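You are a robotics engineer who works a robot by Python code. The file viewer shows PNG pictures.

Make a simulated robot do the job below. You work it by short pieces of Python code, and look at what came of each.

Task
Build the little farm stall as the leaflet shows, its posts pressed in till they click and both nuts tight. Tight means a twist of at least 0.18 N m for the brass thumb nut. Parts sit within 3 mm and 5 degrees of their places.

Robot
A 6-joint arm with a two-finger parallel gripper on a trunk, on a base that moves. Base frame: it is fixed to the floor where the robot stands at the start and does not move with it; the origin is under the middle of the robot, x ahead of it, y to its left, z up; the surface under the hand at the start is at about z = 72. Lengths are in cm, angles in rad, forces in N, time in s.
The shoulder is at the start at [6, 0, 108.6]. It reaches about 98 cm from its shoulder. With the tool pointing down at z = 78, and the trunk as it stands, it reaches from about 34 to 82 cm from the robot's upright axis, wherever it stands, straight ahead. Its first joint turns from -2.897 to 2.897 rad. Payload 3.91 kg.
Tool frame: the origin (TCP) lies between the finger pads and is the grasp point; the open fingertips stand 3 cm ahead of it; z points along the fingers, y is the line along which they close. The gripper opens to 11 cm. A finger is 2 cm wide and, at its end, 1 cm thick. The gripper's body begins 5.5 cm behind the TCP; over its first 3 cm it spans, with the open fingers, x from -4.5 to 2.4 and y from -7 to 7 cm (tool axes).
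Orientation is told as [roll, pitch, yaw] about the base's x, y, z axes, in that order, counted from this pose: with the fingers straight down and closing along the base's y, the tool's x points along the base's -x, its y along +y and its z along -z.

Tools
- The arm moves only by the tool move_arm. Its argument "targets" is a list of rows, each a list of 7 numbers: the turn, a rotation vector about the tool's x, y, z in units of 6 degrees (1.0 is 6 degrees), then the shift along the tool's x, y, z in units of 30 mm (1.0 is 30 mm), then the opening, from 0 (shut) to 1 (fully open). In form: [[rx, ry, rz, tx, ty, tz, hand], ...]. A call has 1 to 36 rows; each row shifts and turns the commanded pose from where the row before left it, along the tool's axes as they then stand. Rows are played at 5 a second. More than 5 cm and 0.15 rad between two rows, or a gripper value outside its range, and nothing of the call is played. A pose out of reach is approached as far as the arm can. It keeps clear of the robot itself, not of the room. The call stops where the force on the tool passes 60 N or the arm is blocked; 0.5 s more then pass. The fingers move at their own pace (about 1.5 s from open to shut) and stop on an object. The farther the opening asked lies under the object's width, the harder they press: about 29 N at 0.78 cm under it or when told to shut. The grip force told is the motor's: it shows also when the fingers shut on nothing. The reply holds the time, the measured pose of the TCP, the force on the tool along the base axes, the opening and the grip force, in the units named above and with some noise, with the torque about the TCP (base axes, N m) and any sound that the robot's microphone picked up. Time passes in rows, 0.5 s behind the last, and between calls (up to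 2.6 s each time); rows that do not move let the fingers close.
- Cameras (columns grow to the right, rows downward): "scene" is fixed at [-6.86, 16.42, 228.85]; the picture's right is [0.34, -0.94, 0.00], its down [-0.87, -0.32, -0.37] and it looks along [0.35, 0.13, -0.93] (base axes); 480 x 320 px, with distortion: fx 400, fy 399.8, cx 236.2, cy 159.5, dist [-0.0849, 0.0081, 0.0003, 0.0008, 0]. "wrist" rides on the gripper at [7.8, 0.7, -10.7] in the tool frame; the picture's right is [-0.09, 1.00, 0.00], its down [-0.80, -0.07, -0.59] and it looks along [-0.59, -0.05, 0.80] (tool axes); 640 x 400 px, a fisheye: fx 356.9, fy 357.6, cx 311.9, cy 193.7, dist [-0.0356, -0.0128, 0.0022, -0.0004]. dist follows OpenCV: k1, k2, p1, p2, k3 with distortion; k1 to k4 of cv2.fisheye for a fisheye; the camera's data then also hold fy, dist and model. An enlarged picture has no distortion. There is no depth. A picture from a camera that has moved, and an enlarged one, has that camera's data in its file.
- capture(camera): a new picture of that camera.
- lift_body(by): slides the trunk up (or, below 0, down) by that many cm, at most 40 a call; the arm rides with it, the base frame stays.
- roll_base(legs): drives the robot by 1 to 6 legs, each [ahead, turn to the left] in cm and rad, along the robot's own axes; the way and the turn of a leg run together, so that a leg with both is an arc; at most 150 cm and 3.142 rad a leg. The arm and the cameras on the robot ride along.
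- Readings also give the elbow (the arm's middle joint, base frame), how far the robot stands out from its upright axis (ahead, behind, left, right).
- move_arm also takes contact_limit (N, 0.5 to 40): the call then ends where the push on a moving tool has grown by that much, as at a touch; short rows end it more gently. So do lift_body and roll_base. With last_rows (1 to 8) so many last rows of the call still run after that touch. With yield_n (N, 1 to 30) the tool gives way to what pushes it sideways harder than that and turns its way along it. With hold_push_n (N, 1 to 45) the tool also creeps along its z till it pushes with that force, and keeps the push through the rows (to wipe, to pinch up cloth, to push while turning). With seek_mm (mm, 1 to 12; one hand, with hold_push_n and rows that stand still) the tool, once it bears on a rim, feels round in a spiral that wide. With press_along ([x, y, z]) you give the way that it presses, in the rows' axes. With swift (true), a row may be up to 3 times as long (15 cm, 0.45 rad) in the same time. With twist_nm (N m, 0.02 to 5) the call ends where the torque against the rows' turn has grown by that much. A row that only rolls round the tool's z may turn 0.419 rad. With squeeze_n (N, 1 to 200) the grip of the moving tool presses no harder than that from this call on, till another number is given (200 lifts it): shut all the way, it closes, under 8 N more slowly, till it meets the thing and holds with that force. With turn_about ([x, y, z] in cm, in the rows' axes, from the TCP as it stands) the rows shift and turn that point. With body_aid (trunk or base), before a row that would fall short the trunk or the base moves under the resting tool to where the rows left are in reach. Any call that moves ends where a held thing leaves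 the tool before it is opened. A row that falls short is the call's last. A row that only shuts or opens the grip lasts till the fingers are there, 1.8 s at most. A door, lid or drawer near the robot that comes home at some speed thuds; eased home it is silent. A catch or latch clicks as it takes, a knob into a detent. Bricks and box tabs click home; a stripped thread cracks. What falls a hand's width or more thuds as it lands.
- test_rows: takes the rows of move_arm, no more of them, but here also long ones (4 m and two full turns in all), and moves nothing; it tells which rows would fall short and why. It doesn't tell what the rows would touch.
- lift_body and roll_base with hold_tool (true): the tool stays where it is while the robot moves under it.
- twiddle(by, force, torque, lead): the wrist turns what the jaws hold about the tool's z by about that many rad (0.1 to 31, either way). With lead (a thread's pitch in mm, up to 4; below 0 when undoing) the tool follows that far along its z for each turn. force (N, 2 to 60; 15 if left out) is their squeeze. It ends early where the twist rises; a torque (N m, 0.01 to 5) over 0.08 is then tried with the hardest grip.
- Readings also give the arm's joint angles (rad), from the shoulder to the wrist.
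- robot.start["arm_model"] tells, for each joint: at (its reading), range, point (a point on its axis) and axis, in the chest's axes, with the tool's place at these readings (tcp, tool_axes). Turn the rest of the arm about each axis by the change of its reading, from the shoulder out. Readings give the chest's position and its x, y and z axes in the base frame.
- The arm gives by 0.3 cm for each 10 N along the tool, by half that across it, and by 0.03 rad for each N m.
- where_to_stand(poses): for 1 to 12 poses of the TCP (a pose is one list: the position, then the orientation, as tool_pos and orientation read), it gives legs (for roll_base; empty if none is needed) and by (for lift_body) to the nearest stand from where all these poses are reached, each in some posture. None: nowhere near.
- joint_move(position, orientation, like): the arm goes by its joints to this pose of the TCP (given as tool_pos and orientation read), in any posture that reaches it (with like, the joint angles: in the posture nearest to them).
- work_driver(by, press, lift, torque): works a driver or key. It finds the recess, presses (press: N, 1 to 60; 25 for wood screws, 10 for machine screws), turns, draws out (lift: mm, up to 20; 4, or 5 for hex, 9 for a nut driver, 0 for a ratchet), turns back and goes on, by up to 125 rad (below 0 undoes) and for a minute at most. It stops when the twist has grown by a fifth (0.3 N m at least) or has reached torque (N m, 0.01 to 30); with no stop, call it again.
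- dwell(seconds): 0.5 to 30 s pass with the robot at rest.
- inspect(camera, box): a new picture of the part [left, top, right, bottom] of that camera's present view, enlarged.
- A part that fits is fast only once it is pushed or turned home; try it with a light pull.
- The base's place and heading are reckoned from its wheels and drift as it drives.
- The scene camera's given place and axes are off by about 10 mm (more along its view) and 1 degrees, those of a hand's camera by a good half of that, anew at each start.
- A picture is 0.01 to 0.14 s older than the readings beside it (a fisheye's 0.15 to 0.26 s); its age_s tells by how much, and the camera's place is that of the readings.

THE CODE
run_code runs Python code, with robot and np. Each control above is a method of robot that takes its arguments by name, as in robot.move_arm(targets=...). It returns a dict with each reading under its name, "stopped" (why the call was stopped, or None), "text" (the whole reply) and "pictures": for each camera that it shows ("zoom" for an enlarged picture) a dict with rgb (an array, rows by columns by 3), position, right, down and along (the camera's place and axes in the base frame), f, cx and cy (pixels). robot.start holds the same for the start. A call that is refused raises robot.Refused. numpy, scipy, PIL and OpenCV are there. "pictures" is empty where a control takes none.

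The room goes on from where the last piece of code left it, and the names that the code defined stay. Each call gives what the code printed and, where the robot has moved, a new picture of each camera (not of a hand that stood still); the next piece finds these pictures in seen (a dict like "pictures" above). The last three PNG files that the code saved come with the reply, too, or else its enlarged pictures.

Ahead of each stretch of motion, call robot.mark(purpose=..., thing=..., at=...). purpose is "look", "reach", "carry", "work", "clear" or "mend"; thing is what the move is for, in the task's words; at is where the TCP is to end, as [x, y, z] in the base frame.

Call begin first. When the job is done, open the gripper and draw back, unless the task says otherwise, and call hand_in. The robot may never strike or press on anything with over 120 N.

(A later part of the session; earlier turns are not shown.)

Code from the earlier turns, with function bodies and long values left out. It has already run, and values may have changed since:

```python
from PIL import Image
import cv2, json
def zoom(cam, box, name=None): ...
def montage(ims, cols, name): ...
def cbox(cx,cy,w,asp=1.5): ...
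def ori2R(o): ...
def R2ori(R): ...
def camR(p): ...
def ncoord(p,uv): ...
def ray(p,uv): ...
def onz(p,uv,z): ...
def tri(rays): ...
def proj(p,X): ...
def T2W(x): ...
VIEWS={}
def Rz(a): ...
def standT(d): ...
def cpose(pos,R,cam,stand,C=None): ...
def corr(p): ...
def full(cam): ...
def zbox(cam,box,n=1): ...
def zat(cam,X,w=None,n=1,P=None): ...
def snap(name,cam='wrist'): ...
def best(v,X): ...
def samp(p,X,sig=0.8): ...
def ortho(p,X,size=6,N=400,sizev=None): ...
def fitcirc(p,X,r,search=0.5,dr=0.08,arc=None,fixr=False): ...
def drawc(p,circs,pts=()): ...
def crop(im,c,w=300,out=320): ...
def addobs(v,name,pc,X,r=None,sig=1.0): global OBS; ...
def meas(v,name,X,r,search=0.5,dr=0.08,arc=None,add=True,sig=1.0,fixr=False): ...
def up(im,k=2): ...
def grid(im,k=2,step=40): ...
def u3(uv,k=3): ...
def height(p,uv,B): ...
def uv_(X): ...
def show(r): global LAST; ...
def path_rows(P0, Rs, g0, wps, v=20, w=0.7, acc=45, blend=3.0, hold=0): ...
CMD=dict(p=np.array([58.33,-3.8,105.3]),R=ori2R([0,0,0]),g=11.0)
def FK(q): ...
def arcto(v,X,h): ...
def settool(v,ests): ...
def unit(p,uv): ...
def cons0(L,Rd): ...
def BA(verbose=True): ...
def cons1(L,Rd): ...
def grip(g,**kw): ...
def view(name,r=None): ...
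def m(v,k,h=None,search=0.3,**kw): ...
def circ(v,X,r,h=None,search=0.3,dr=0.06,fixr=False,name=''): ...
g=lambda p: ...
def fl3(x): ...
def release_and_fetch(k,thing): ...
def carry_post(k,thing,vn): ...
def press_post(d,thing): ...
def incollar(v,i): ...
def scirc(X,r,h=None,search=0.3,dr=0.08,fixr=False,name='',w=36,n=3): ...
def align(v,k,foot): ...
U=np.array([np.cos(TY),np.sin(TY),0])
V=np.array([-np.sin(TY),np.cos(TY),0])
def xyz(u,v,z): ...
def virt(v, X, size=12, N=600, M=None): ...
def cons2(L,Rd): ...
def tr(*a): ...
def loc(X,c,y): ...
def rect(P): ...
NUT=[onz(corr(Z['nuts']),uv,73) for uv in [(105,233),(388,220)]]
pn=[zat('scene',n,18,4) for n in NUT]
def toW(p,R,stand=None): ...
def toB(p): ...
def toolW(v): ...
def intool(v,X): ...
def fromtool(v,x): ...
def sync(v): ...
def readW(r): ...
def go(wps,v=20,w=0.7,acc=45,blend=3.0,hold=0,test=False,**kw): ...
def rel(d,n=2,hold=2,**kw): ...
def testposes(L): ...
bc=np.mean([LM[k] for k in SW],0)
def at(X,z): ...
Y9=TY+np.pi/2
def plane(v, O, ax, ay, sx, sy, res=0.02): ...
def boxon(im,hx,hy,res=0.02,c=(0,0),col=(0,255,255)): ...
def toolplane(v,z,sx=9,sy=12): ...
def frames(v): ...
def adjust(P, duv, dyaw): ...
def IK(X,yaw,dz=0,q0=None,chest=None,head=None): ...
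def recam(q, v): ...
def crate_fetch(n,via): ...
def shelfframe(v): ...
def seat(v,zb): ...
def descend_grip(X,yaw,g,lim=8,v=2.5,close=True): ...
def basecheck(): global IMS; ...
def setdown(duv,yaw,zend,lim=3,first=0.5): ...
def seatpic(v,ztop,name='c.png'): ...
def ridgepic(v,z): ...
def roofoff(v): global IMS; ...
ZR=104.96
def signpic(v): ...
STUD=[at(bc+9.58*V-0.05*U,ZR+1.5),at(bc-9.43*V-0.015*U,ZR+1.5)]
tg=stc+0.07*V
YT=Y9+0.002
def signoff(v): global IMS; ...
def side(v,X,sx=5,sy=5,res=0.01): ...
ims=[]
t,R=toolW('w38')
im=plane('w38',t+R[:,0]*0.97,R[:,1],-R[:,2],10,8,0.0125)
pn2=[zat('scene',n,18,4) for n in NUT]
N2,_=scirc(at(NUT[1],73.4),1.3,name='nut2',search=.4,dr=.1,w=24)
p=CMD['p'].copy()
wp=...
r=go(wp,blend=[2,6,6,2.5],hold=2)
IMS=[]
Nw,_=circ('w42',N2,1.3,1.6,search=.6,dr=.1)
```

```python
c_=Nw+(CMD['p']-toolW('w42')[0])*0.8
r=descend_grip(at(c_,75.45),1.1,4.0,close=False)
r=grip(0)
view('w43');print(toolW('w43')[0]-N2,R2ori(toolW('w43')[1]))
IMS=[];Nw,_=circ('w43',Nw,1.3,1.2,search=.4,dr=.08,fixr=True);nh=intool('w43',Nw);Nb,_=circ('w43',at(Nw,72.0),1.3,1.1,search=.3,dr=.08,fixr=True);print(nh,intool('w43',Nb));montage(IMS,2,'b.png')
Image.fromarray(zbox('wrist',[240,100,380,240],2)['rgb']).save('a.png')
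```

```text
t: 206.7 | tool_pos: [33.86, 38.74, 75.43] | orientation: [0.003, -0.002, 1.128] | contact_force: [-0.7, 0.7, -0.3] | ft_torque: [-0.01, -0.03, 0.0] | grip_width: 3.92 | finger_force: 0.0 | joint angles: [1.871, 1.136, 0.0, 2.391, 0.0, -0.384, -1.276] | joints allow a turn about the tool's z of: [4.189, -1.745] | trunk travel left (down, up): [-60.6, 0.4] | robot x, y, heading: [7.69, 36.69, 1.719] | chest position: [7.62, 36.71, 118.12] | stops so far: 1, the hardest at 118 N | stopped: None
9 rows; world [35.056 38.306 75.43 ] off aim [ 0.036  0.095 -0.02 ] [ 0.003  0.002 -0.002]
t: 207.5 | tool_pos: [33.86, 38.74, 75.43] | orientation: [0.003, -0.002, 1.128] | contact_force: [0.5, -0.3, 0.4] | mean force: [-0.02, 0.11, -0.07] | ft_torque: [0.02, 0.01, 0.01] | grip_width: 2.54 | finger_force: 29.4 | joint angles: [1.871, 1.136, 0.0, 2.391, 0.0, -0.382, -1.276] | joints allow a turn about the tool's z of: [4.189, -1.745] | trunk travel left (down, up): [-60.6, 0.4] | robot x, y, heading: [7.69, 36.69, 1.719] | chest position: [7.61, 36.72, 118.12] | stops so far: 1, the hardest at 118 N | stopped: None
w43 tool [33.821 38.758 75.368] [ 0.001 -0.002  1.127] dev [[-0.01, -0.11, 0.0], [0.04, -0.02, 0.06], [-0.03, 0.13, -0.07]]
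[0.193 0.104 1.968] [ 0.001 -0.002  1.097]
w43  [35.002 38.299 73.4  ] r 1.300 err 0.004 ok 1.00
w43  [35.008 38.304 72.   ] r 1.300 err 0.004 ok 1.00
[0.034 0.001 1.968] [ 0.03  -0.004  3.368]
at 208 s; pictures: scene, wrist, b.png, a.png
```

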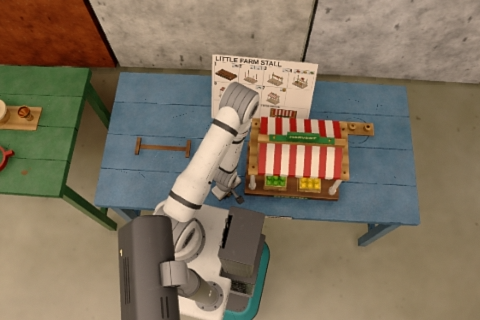

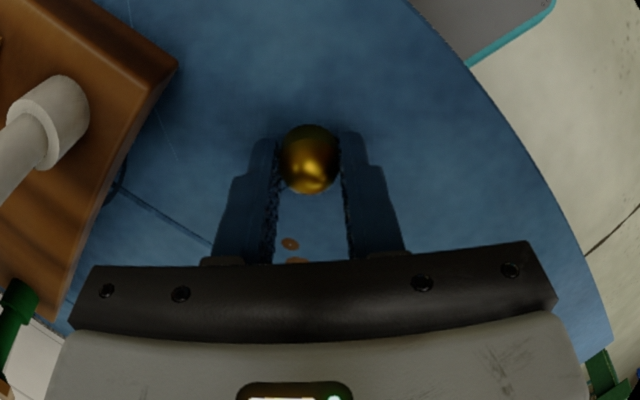

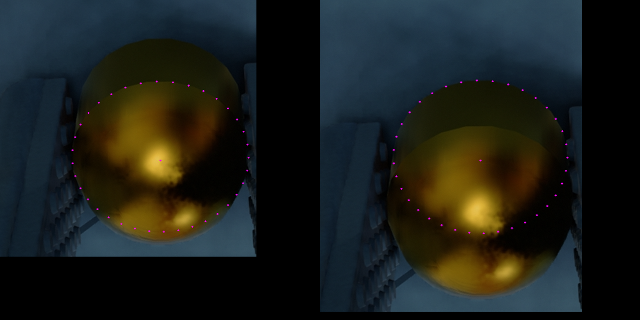

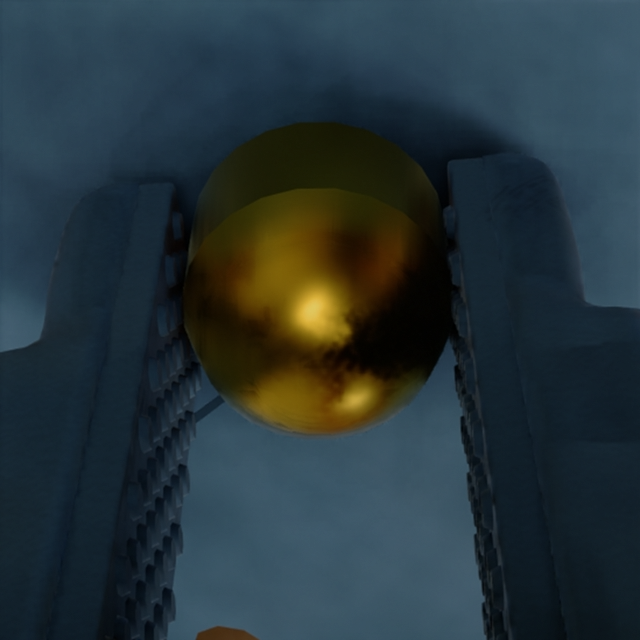

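```python
zn=3.37;CMD['p']=(CMD['p']+toolW('w43')[0])/2;CMD['R']=ori2R([0.001,-0.001,1.098]);p=CMD['p'].copy()
S=STUD[1];tg=S+0.08*V-0.03*U
robot.mark(purpose='carry',thing='brass thumb nut',at=toB(at(tg,S[2]+zn)))
wp=[(at(p,78.5),1.1,0,10),(xyz(47,30.5,83),1.1,0,16),(xyz(53,34,95),1.1,0),(xyz(55,28,116),1.5,0),(at(tg,115.3),Y9,0),(at(tg,113.6),Y9,0,5)]
go(wp,blend=[1.5,3,6,6,0.8],hold=3,test=True)
r=go(wp,blend=[1.5,3,6,6,0.8],hold=3)
view('w44');print(uv_(toolW('w44')[0]-tg),R2ori(toolW('w44')[1]))
def studpic(v,S):
    global IMS
    IMS=[];Nw,_=circ(v,fromtool(v,nh),1.3,1.2,search=.2,dr=.08,fixr=True);Nb,_=circ(v,fromtool(v,nh+[0,0,1.4]),1.3,1.1,search=.2,dr=.08,fixr=True);print(intool(v,Nw),intool(v,Nb))
    t,R=toolW(v);ims=[]
    for z,rr in ((S[2],22),(S[2]-1.1,39)):
        im=plane(v,t+R[:,2]*(t[2]-z),R[:,1],-R[:,0],4,5,0.01);cv2.circle(im,(200,250),rr,(0,255,255),1,cv2.LINE_AA);ims.append(boxon(im,1.2,1.8,0.01))
    Image.fromarray(up(np.hstack(ims),2)).save('b.png')
    Image.fromarray(up(zat('scene',S+[0,0,2],30,3)['rgb'],2)).save('a.png')
studpic('w44',S)
```

```text
31 rows every row is in reach
t: 213.8 | tool_pos: [55.81, 8.72, 113.74] | orientation: [0.0, 0.001, 1.886] | contact_force: [-0.7, -0.9, -0.7] | mean force: [0.38, -0.62, -0.56] | ft_torque: [0.02, -0.03, 0.01] | grip_width: 2.54 | finger_force: 29.1 | joint angles: [2.328, 0.595, 0.0, 1.487, 0.0, 1.059, -2.491] | joints allow a turn about the tool's z of: [5.411, -0.524] | trunk travel left (down, up): [-60.6, 0.4] | robot x, y, heading: [7.69, 36.69, 1.719] | chest position: [7.62, 36.7, 118.12] | stops so far: 1, the hardest at 118 N | stopped: None
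31 rows; world [ 56.096   7.641 113.74 ] off aim [ 0.053 -0.091  0.14 ] [-0.001 -0.    -0.004]
w44 tool [ 55.709   8.777 113.799] [ 0.001 -0.002  1.888] dev [[-0.1, 0.06, 0.06], [0.1, -0.06, -0.06]]
[-0.054 -0.017  7.339] [ 0.001 -0.002  1.858]
w44  [ 56.004   7.671 111.832] r 1.300 err 0.004 ok 0.99
w44  [ 56.004   7.676 110.432] r 1.300 err 0.004 ok 1.00
[ 0.036 -0.001  1.968] [ 0.035 -0.003  3.368]
at 214 s; pictures: scene, wrist, b.png, a.png
```

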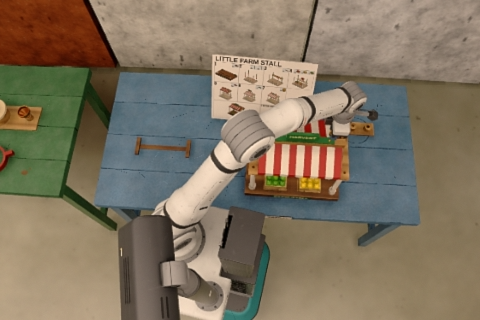

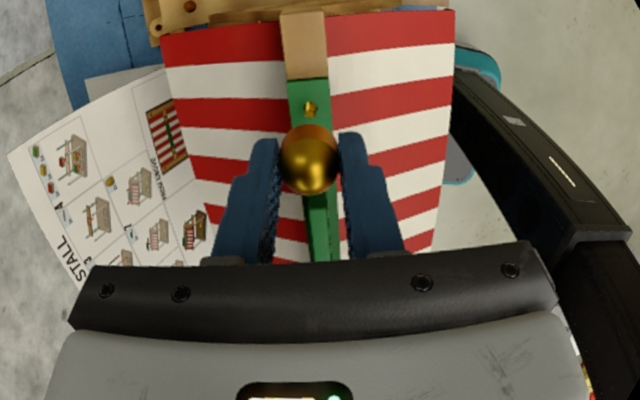

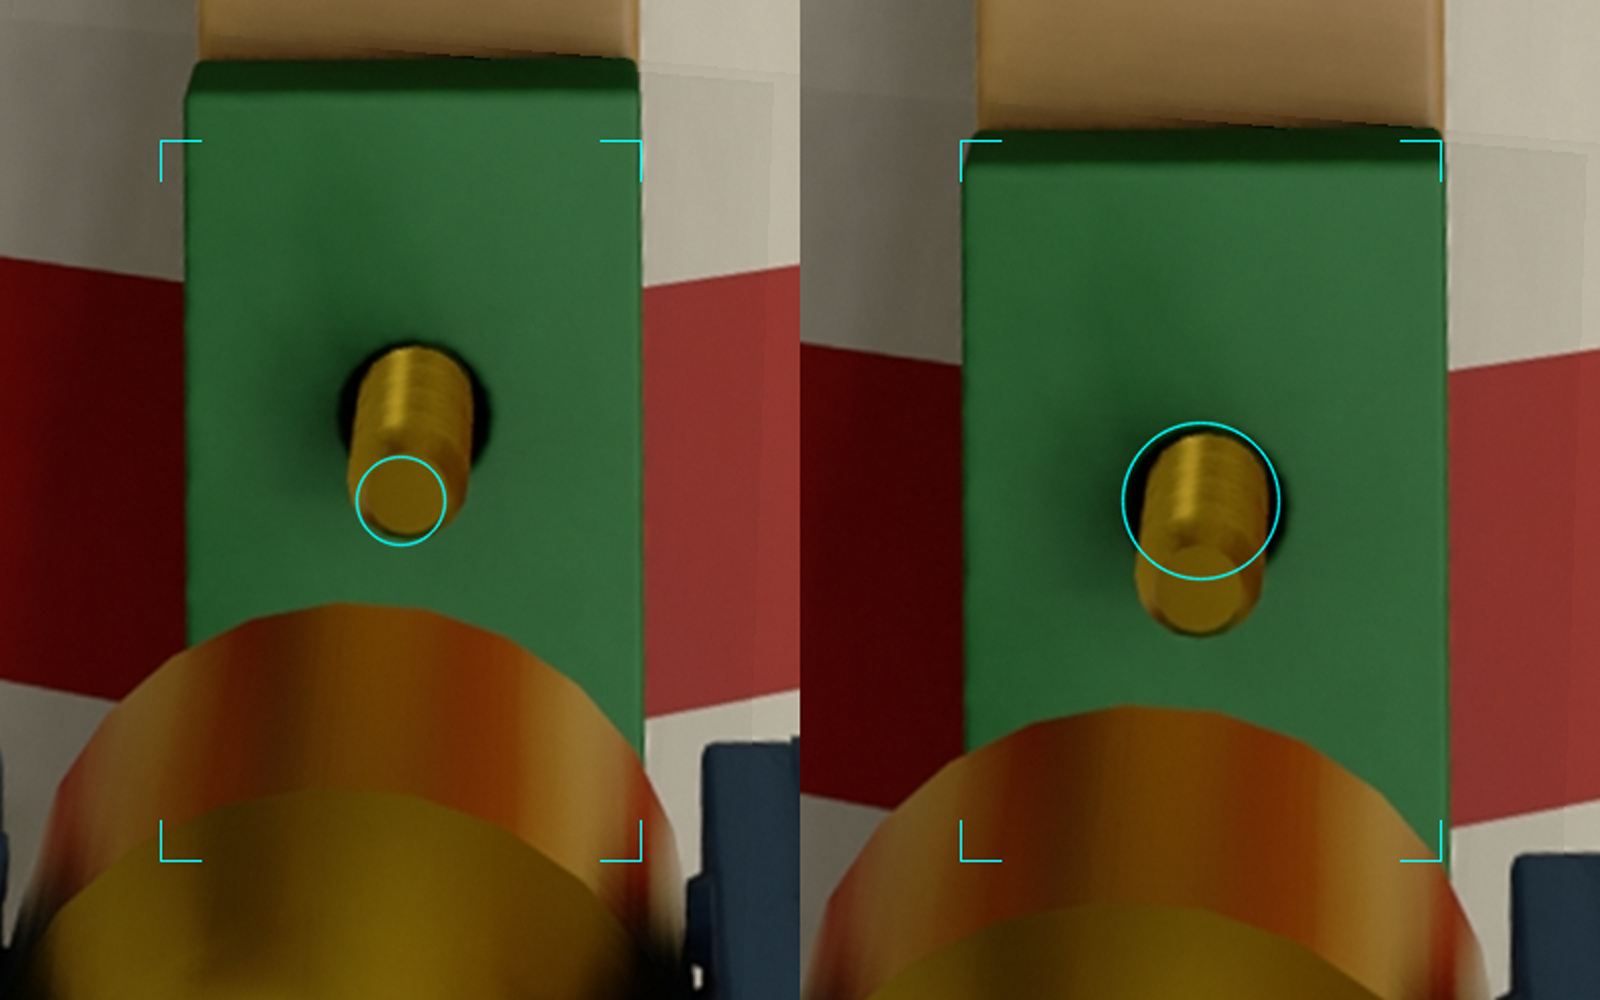

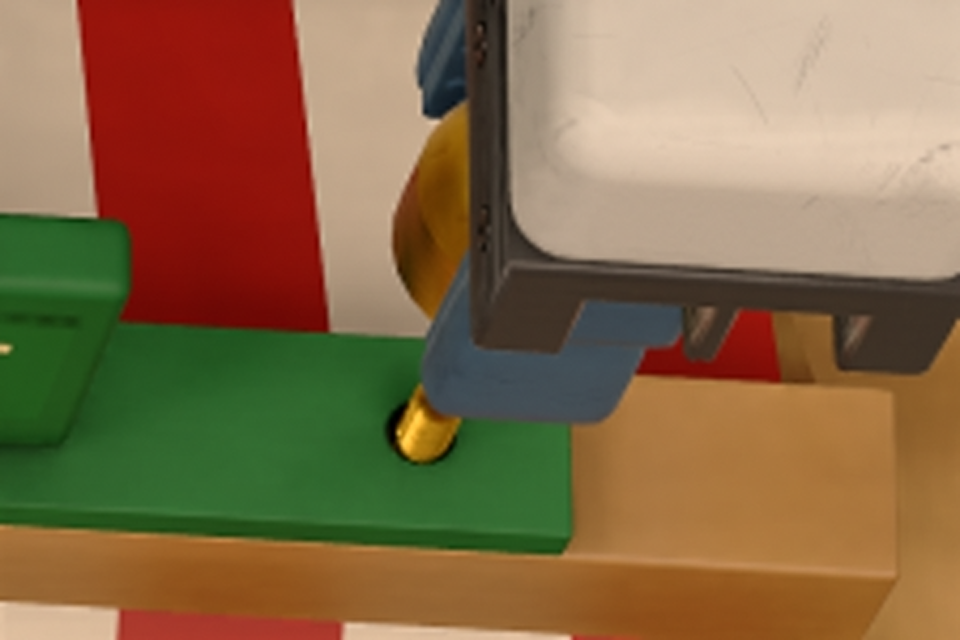

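```python
p=CMD['p'].copy();e=p-0.03*U
r=go([(at(e,110.4),Y9,0,2.5),(at(e,108.9),Y9,0,1.0)],v=2.5,blend=0.1,contact_limit=3)
view('w45');print(uv_(toolW('w45')[0]-tg),R2ori(toolW('w45')[1]),'nut bottom over stud top',toolW('w45')[0][2]-zn-S[2])
studpic('w45',S)
```

```text
t: 217.3 | tool_pos: [55.61, 8.74, 109.41] | orientation: [0.001, 0.004, 1.894] | contact_force: [0.7, -2.0, -1.6] | ft_torque: [0.0, 0.02, -0.02] | grip_width: 2.54 | finger_force: 29.0 | joint angles: [2.328, 0.642, 0.0, 1.536, -0.003, 0.96, -2.498] | joints allow a turn about the tool's z of: [5.411, -0.524] | trunk travel left (down, up): [-60.6, 0.4] | robot x, y, heading: [7.69, 36.69, 1.719] | chest position: [7.63, 36.67, 118.11] | stops so far: 1, the hardest at 118 N | stopped in row 14: the force on the tool changed by as much as was asked; the commanded pose now lies on the row's line, as far along as the tool got | stopped: stopped in row 14: the force on the tool changed by as much as was asked; the commanded pose now lies on the row's line, as far along as the tool got
14 rows; world [ 55.896   7.667 109.41 ] off aim [-0.118 -0.057  0.51 ] [-0.004 -0.     0.004]
w45 tool [ 55.615   8.732 109.366] [0.002 0.001 1.894] dev [[0.0, -0.01, -0.04], [-0.0, 0.01, 0.04]]
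[-0.157 -0.03   2.906] [0.002 0.001 1.864] nut bottom over stud top -0.46428022740751373
w45  [ 55.912   7.621 107.398] r 1.300 err 0.004 ok 0.99
w45  [ 55.908   7.623 105.998] r 1.300 err 0.004 ok 1.00
[ 0.037 -0.003  1.968] [ 0.033 -0.002  3.368]
at 217 s; pictures: scene, wrist, b.png, a.png
```

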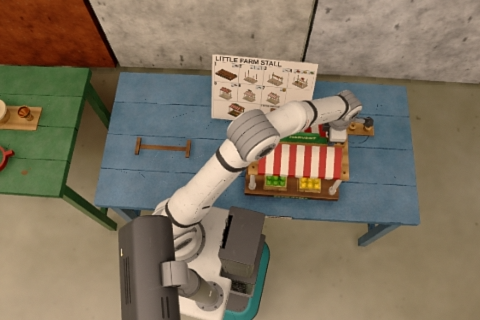

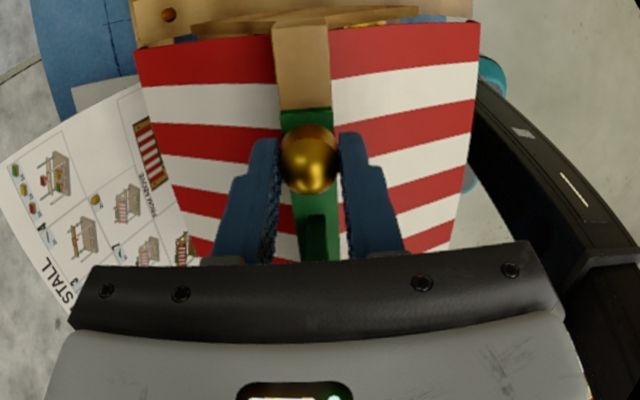

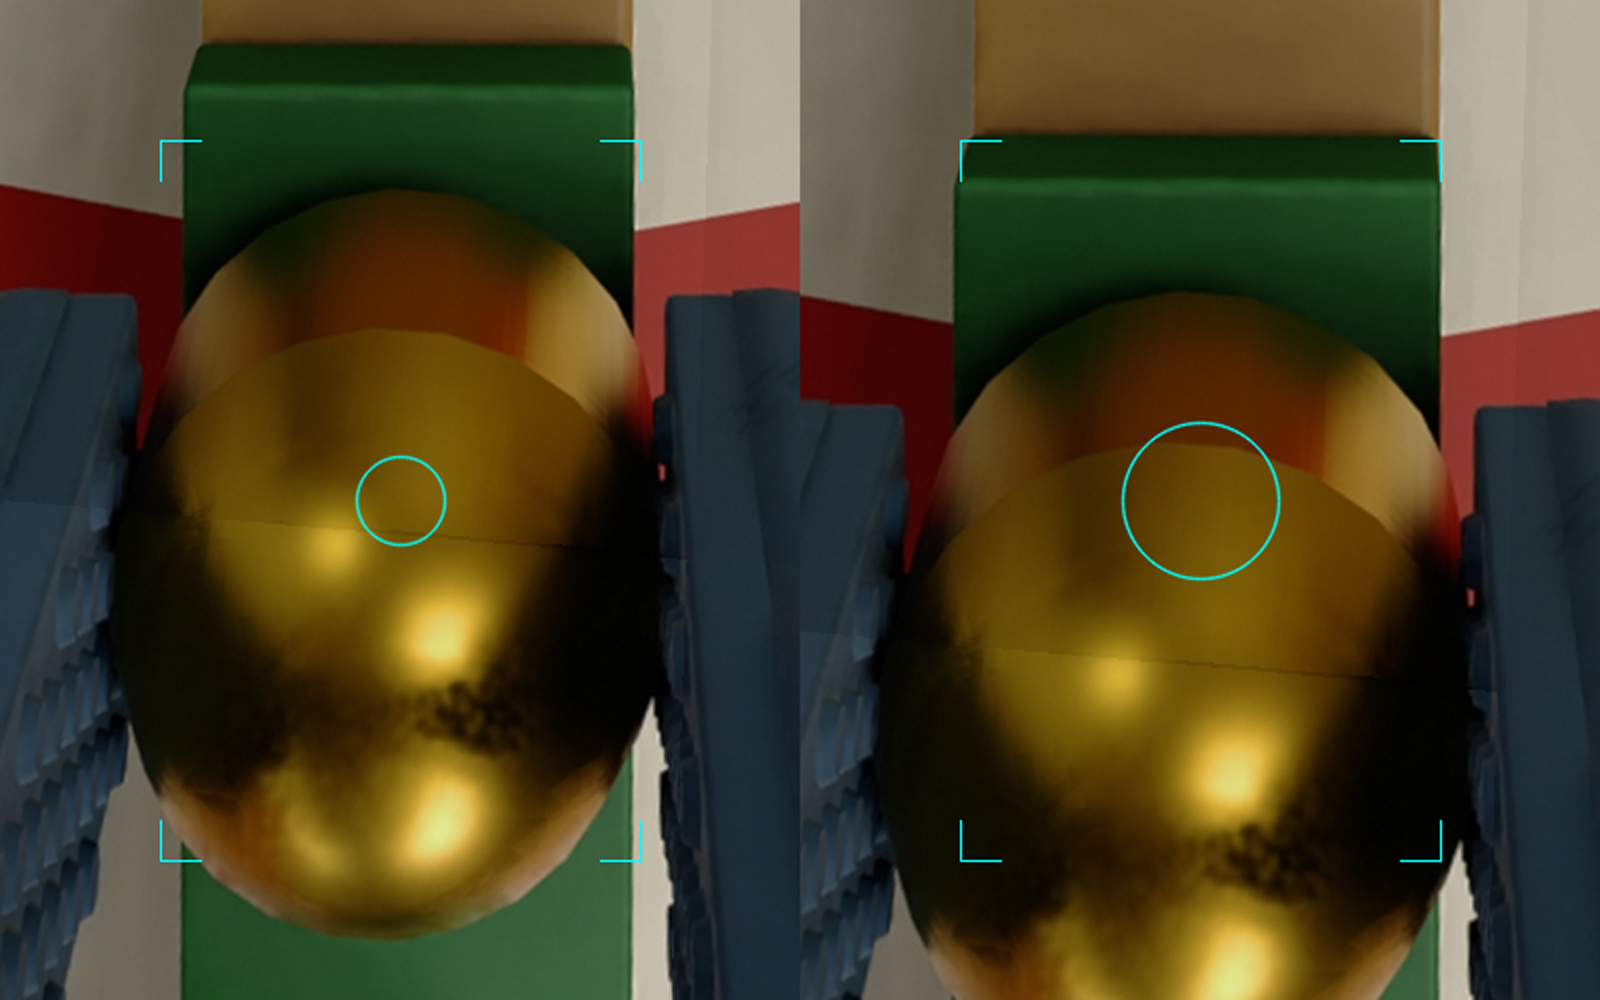

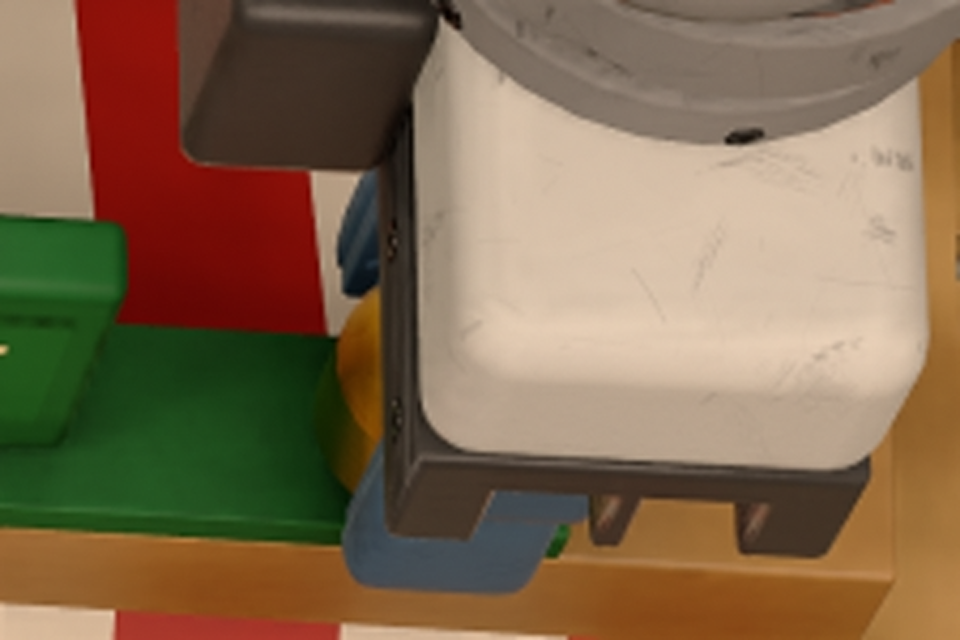

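```python
robot.mark(purpose='work',thing='brass thumb nut',at=toB(at(tg,108.8)))
r=robot.twiddle(by=31,force=15,torque=0.26,lead=1.0);LAST=r;print(r['text'])
view('w46');print(uv_(toolW('w46')[0]-tg),R2ori(toolW('w46')[1]))
studpic('w46',S)
```

```text
t: 281.2
tool_pos: [55.76, 8.54, 108.87]
orientation: [0.001, -0.016, -0.542]
contact_force: [-0.8, -0.8, 0.3]
mean force: [0.3, 0.3, 0.42]
ft_torque: [0.0, -0.03, 0.03]
grip_width: 3.99
finger_force: 0.0
joint angles: [2.332, 0.648, 0.0, 1.541, 0.002, 0.937, -0.066]
elbow: [28.96, 27.16, 147.88]
trunk travel left (down, up): [-60.6, 0.4]
robot x, y, heading: [7.69, 36.69, 1.719]
stands out: [26.0, 41.0, 26.9, 48.9]
chest position: [7.61, 36.71, 118.12]
chest axes: [[-0.1516, 0.9884, 0.0002], [-0.9884, -0.1516, 0.0], [0.0001, -0.0002, 1.0]]
stops so far: 1, the hardest at 118 N
fingers rolled: 25.325
strokes: 11
stopped: the twist at the wrist rose to the torque asked for
w46 tool [ 55.801   8.546 108.867] [ 0.001 -0.017 -0.543] dev [[0.04, 0.01, -0.0], [-0.04, -0.01, 0.0]]
[-0.039 -0.265  2.407] [ 0.001 -0.017 -0.573]
w46  [ 56.1     7.475 106.899] r 1.300 err 0.004 ok 1.00
w46  [ 56.101   7.472 105.499] r 1.300 err 0.004 ok 1.00
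[0.022 0.015 1.968] [0.044 0.012 3.367]
at 281 s; pictures: scene, wrist, b.png, a.png
```

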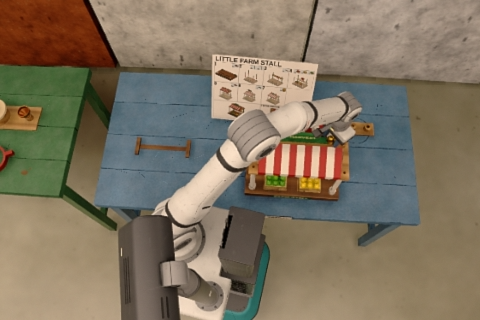

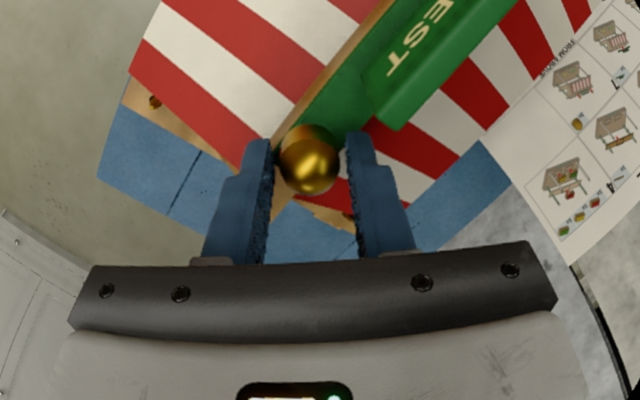

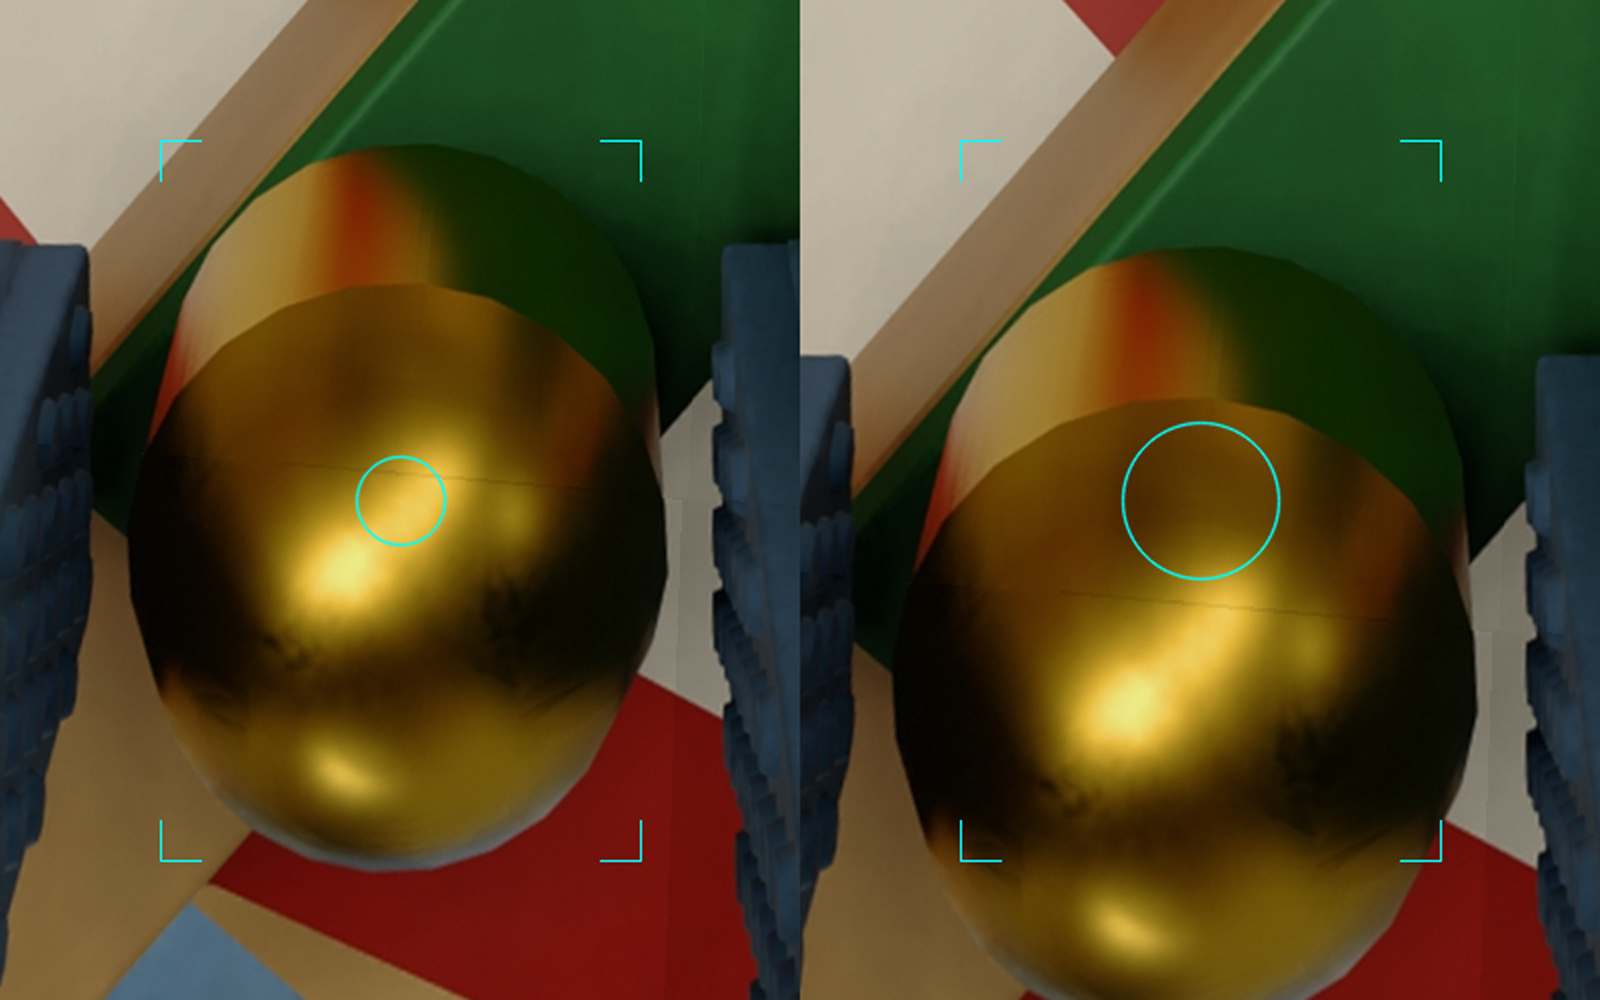

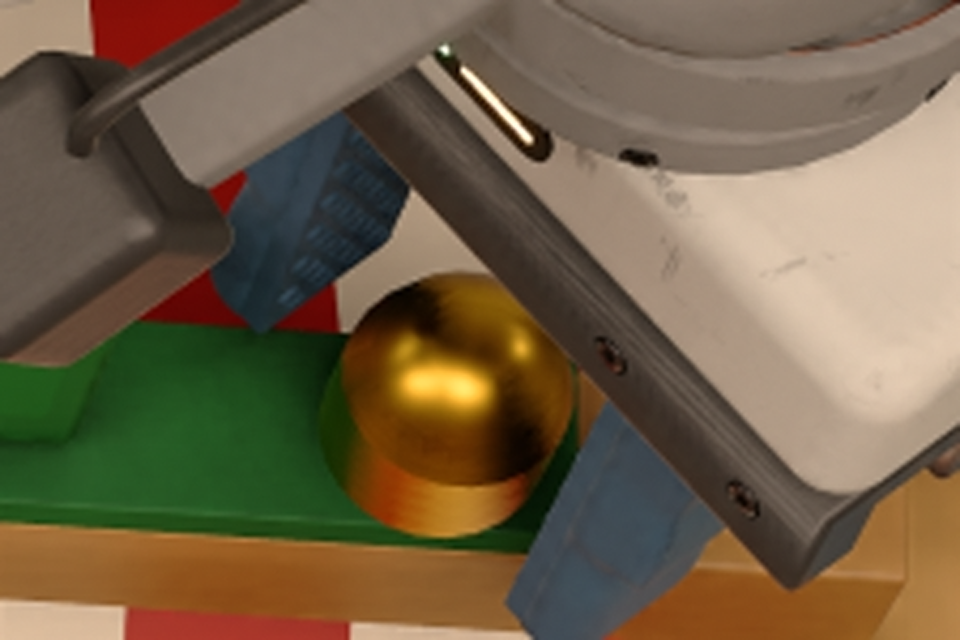

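```python
sync('w46');CMD['g']=4.0;p=CMD['p'].copy()
N1=at(NUT[0]+(N2-NUT[1]),73.4)
robot.mark(purpose='reach',thing='brass thumb nut',at=toB(at(N1,75.4)))
y1=-0.9
wp=[(at(p,115.8),-0.573,4.4,10),(xyz(55,24,114),-0.75,4.6),(xyz(53.5,40,94),y1,4.6),(xyz(47,42.5,82),y1,4.6,16),(at(N1,78.9),y1,4.6,7)]
go(wp,blend=[2,8,6,2.0],hold=2,test=True)
for X in (xyz(53.5,40,94),xyz(50,41,88),xyz(47,42.5,82),at(N1,78.9)): print(IK(X,y1))
IMS=[];print(circ('w42',N1,1.3,1.0,search=.6,dr=.1,fixr=True)[0]-N1);montage(IMS,2,'b.png')
```

```text
31 rows every row is in reach
[ 1.381  0.541  2.439 -0.001  0.161  1.218]
[ 1.344  0.719  2.501  0.002 -0.078  1.251]
[ 1.282  0.929  2.506  0.001 -0.293  1.315]
[ 1.255  1.077  2.561  0.    -0.496  1.342]
w42  [28.705 52.89  73.4  ] r 1.300 err 0.004 ok 1.00
[0.169 0.002 0.   ]
at 281 s; pictures: scene, wrist, b.png
```

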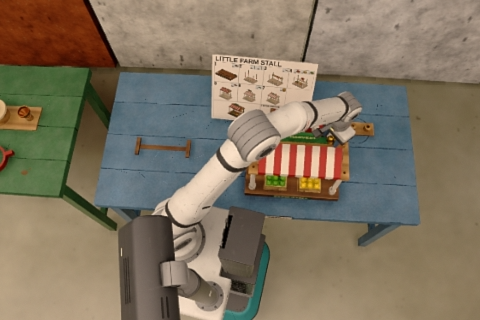

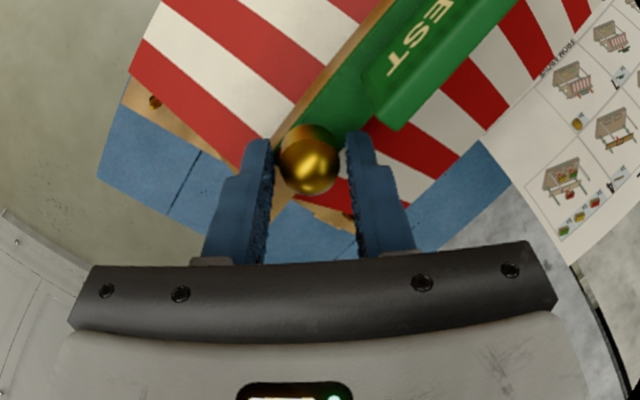

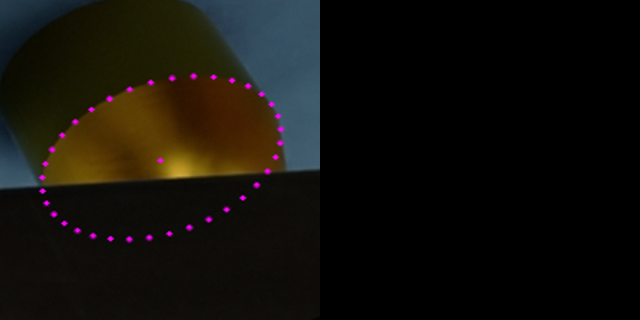

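```python
N1=N1+[0.17,0,0]
wp=[(at(p,115.8),-0.573,4.4,10),(xyz(55,24,114),-0.75,4.6),(xyz(53.5,40,94),y1,4.6),(xyz(47.5,42.5,82.5),y1,4.6,16),(at(N1+1.2*U,79.2),y1,4.6,7)]
r=go(wp,blend=[2,8,6,2.0],hold=2)
view('w47');print(toolW('w47')[0]-N1,R2ori(toolW('w47')[1]))
IMS=[];Nw,_=circ('w47',N1,1.3,1.4,search=.6,dr=.1);print(intool('w47',Nw));montage(IMS,2,'b.png')
Image.fromarray(up(zat('scene',at(bc,100),135,2)['rgb'],2)).save('a.png')
```

```text
t: 287.3 | tool_pos: [28.15, 53.51, 79.35] | orientation: [-0.004, -0.001, -0.87] | contact_force: [0.4, 0.2, 0.4] | mean force: [0.32, -0.18, -0.32] | ft_torque: [0.02, -0.01, 0.0] | grip_width: 4.39 | finger_force: 0.0 | joint angles: [1.253, 1.045, 0.0, 2.539, 0.005, -0.44, 1.337] | joints allow a turn about the tool's z of: [1.571, -4.363] | trunk travel left (down, up): [-60.6, 0.4] | robot x, y, heading: [7.68, 36.69, 1.719] | chest position: [7.61, 36.71, 118.12] | stops so far: 1, the hardest at 118 N | stopped: None
30 rows; world [29.792 53.241 79.35 ] off aim [-0.064  0.011  0.15 ] [-0.003  0.003 -0.   ]
w47 tool [28.111 53.524 79.35 ] [-0.005 -0.002 -0.87 ] dev [[0.01, -0.18, 0.01], [0.04, -0.01, 0.0], [-0.05, 0.2, -0.01]]
[1.048 0.368 5.95 ] [-0.005 -0.002 -0.9  ]
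w47  [28.658 52.845 73.4  ] r 1.298 err 0.005 ok 1.00
[ 0.372 -1.086  5.954]
at 287 s; pictures: scene, wrist, b.png, a.png
```

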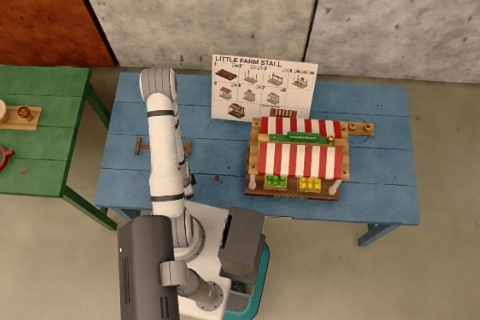

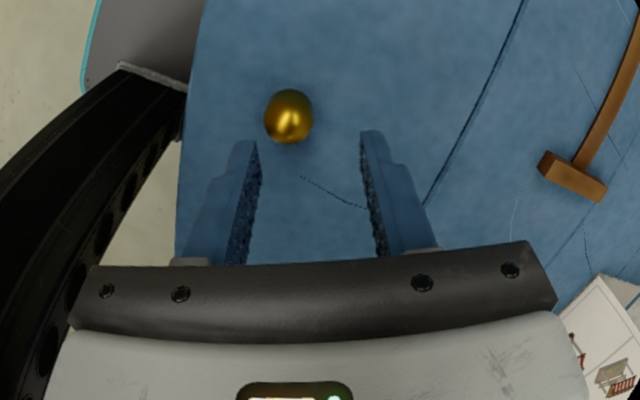

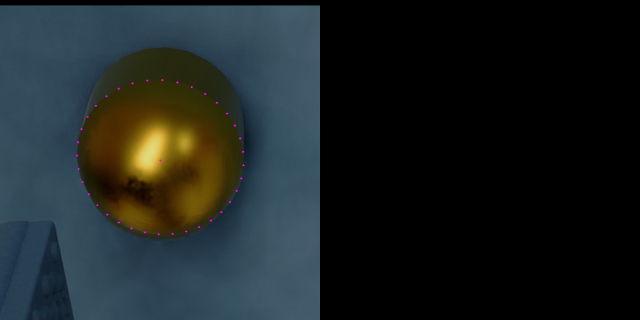

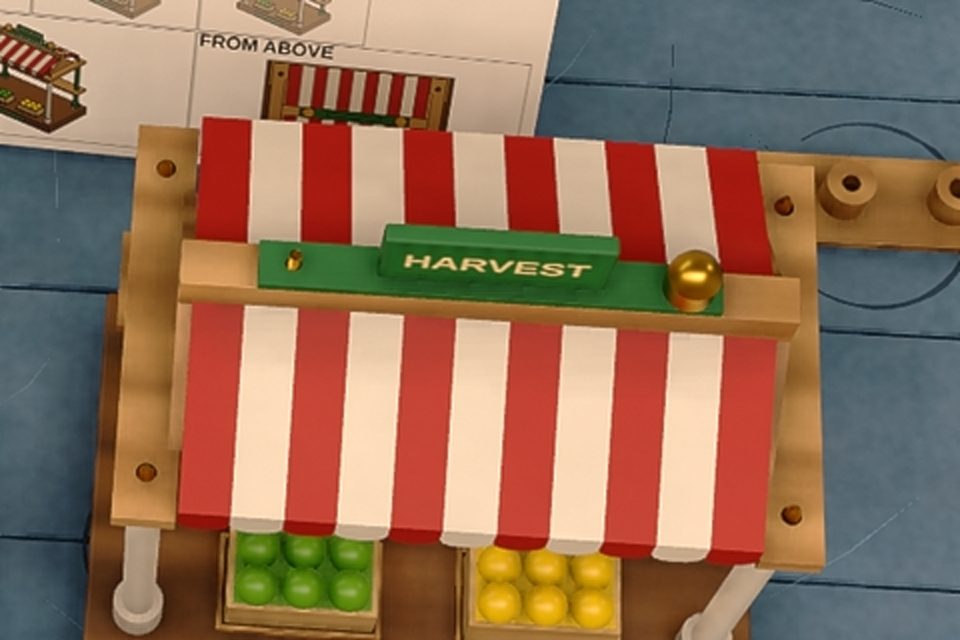

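```python
ps=zat('scene',at(bc+9.5*V,ZR+0.7),18,5);ims=[]
for z in (ZR+0.45,ZR+1.5):
    im=plane([ps],at(bc+9.5*V,z),-V,-U,4.4,3.6,0.01);cv2.circle(im,(220,180),30,(0,255,255),1,cv2.LINE_AA);ims.append(boxon(im,1.7,1.2,0.01))
ps=zat('scene',at(bc-9.5*V,ZR+0.7),22,5)
for z in (ZR+0.45,ZR+1.85):
    im=plane([ps],at(bc-9.5*V,z),-V,-U,4.4,3.6,0.01);cv2.circle(im,(220,180),130,(0,255,255),1,cv2.LINE_AA);ims.append(boxon(im,1.7,1.2,0.01))
montage(ims,4,'a.png');basecheck()
c_=Nw+(CMD['p']-toolW('w47')[0])*0.8
r=go([(at(c_,77.9),y1,4.4),(at(c_,75.35),y1,4.0)],v=2.5,blend=0.3,contact_limit=8)
assert not r['stopped']
r=grip(0)
view('w48');print(toolW('w48')[0]-N1,R2ori(toolW('w48')[1]))
IMS=[];Nw,_=circ('w48',Nw,1.3,1.2,search=.4,dr=.08,fixr=True);nh=intool('w48',Nw);Nb,_=circ('w48',at(Nw,72.0),1.3,1.1,search=.3,dr=.08,fixr=True);print(nh,intool('w48',Nb));montage(IMS,2,'b.png')
```

```text
tmp FL [40.701 29.616 77.762] r 1.401 err 0.008 ok 1.00
[-0.002  0.004  0.   ]
tmp FR [49.819 -1.052 77.761] r 1.401 err 0.005 ok 1.00
[-0.013  0.001  0.   ]
t: 289.6 | tool_pos: [27.09, 53.23, 75.42] | orientation: [-0.004, -0.003, -0.87] | contact_force: [-1.2, -1.3, -0.1] | ft_torque: [0.05, -0.03, -0.01] | grip_width: 4.08 | finger_force: 0.1 | joint angles: [1.248, 1.183, 0.0, 2.491, 0.003, -0.527, 1.342] | joints allow a turn about the tool's z of: [1.571, -4.363] | trunk travel left (down, up): [-60.6, 0.4] | robot x, y, heading: [7.68, 36.69, 1.719] | chest position: [7.6, 36.74, 118.12] | stops so far: 1, the hardest at 118 N | stopped: None
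9 rows; world [28.724 52.993 75.42 ] off aim [-0.016  0.168  0.07 ] [-0.005  0.001 -0.   ]
t: 290.4 | tool_pos: [27.07, 53.21, 75.39] | orientation: [-0.004, -0.003, -0.87] | contact_force: [0.6, 0.3, -0.3] | mean force: [0.09, 0.0, -0.07] | ft_torque: [0.01, -0.01, -0.01] | grip_width: 2.5 | finger_force: 29.3 | joint angles: [1.248, 1.183, 0.0, 2.491, 0.003, -0.531, 1.342] | joints allow a turn about the tool's z of: [1.571, -4.363] | trunk travel left (down, up): [-60.6, 0.4] | robot x, y, heading: [7.68, 36.69, 1.719] | chest position: [7.61, 36.74, 118.12] | stops so far: 1, the hardest at 118 N | stopped: None
w48 tool [27.044 53.132 75.431] [-0.002 -0.004 -0.869] dev [[0.01, -0.27, 0.05], [0.03, 0.08, -0.04], [-0.03, 0.19, -0.01]]
[-0.03   0.008  2.031] [-0.002 -0.004 -0.899]
w48  [28.656 52.914 73.4  ] r 1.300 err 0.004 ok 1.00
w48  [28.666 52.909 72.   ] r 1.300 err 0.004 ok 1.00
[ 0.035 -0.     2.031] [0.031 0.008 3.431]
at 290 s; pictures: scene, wrist, a.png, b.png
```

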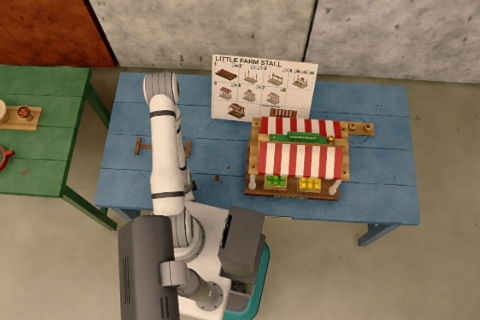

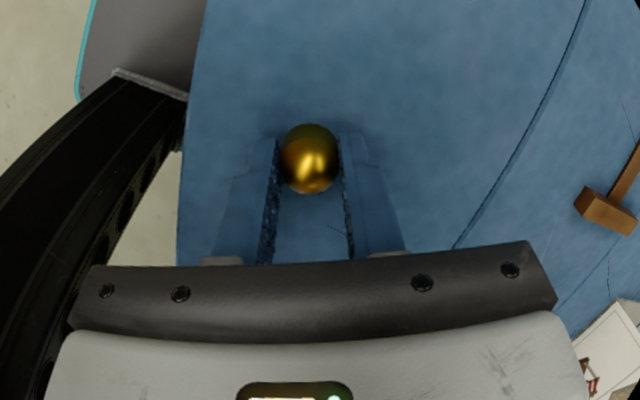

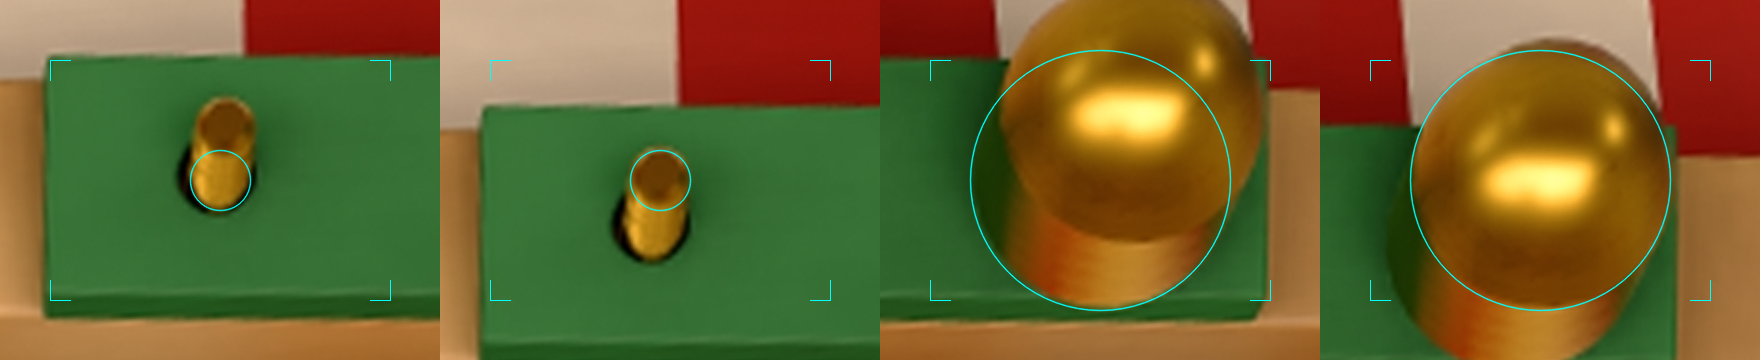

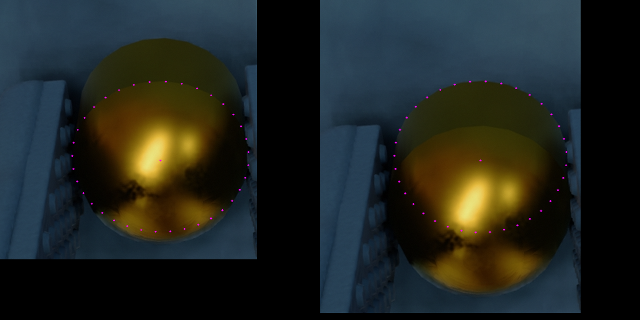

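```python
zn=3.41;CMD['p']=(CMD['p']+toolW('w48')[0])/2;CMD['R']=ori2R([-0.002,-0.002,-0.899]);p=CMD['p'].copy()
S=at(bc+9.51*V+0.02*U,ZR+1.5);tg=S+0.05*V-0.03*U;y2=-0.4
robot.mark(purpose='carry',thing='brass thumb nut',at=toB(at(tg,S[2]+zn-0.5)))
wp=[(at(p,77.3),y1,0,7),(xyz(47.5,42.5,82.5),y1,0,16),(xyz(53.5,40,94),y1+0.05,0),(xyz(55,26,115.3),-0.55,0),(at(tg,115),y2,0),(at(tg,113.6),y2,0,5)]
go(wp,blend=[0.9,3,6,6,0.7],hold=3,test=True)
r=go(wp,blend=[0.9,3,6,6,0.7],hold=3)
view('w49');print(uv_(toolW('w49')[0]-tg),R2ori(toolW('w49')[1]))
studpic('w49',S)
```

```text
26 rows every row is in reach
t: 295.8 | tool_pos: [49.92, 26.7, 113.45] | orientation: [0.005, 0.004, -0.375] | contact_force: [-0.4, -0.2, -1.3] | mean force: [0.14, 0.31, -0.95] | ft_torque: [0.0, -0.01, 0.0] | grip_width: 2.49 | finger_force: 28.8 | joint angles: [2.08, 0.302, 0.0, 1.976, 0.007, 0.867, 0.012] | joints allow a turn about the tool's z of: [2.967, -2.967] | trunk travel left (down, up): [-60.6, 0.4] | robot x, y, heading: [7.68, 36.69, 1.719] | chest position: [7.61, 36.72, 118.12] | stops so far: 1, the hardest at 118 N | stopped: None
26 rows; world [ 50.748  25.79  113.45 ] off aim [ 0.066 -0.077 -0.15 ] [ 0.006  0.002 -0.005]
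w49 tool [ 49.897  26.648 113.518] [ 0.005  0.003 -0.373] dev [[-0.02, -0.05, 0.07], [0.02, 0.05, -0.07]]
[ 0.004 -0.135  7.058] [ 0.005  0.003 -0.403]
w49  [ 50.699  25.754 111.487] r 1.300 err 0.004 ok 0.99
w49  [ 50.702  25.768 110.088] r 1.300 err 0.004 ok 1.00
[ 0.023 -0.006  2.031] [0.023 0.001 3.431]
at 296 s; pictures: scene, wrist, b.png, a.png
```

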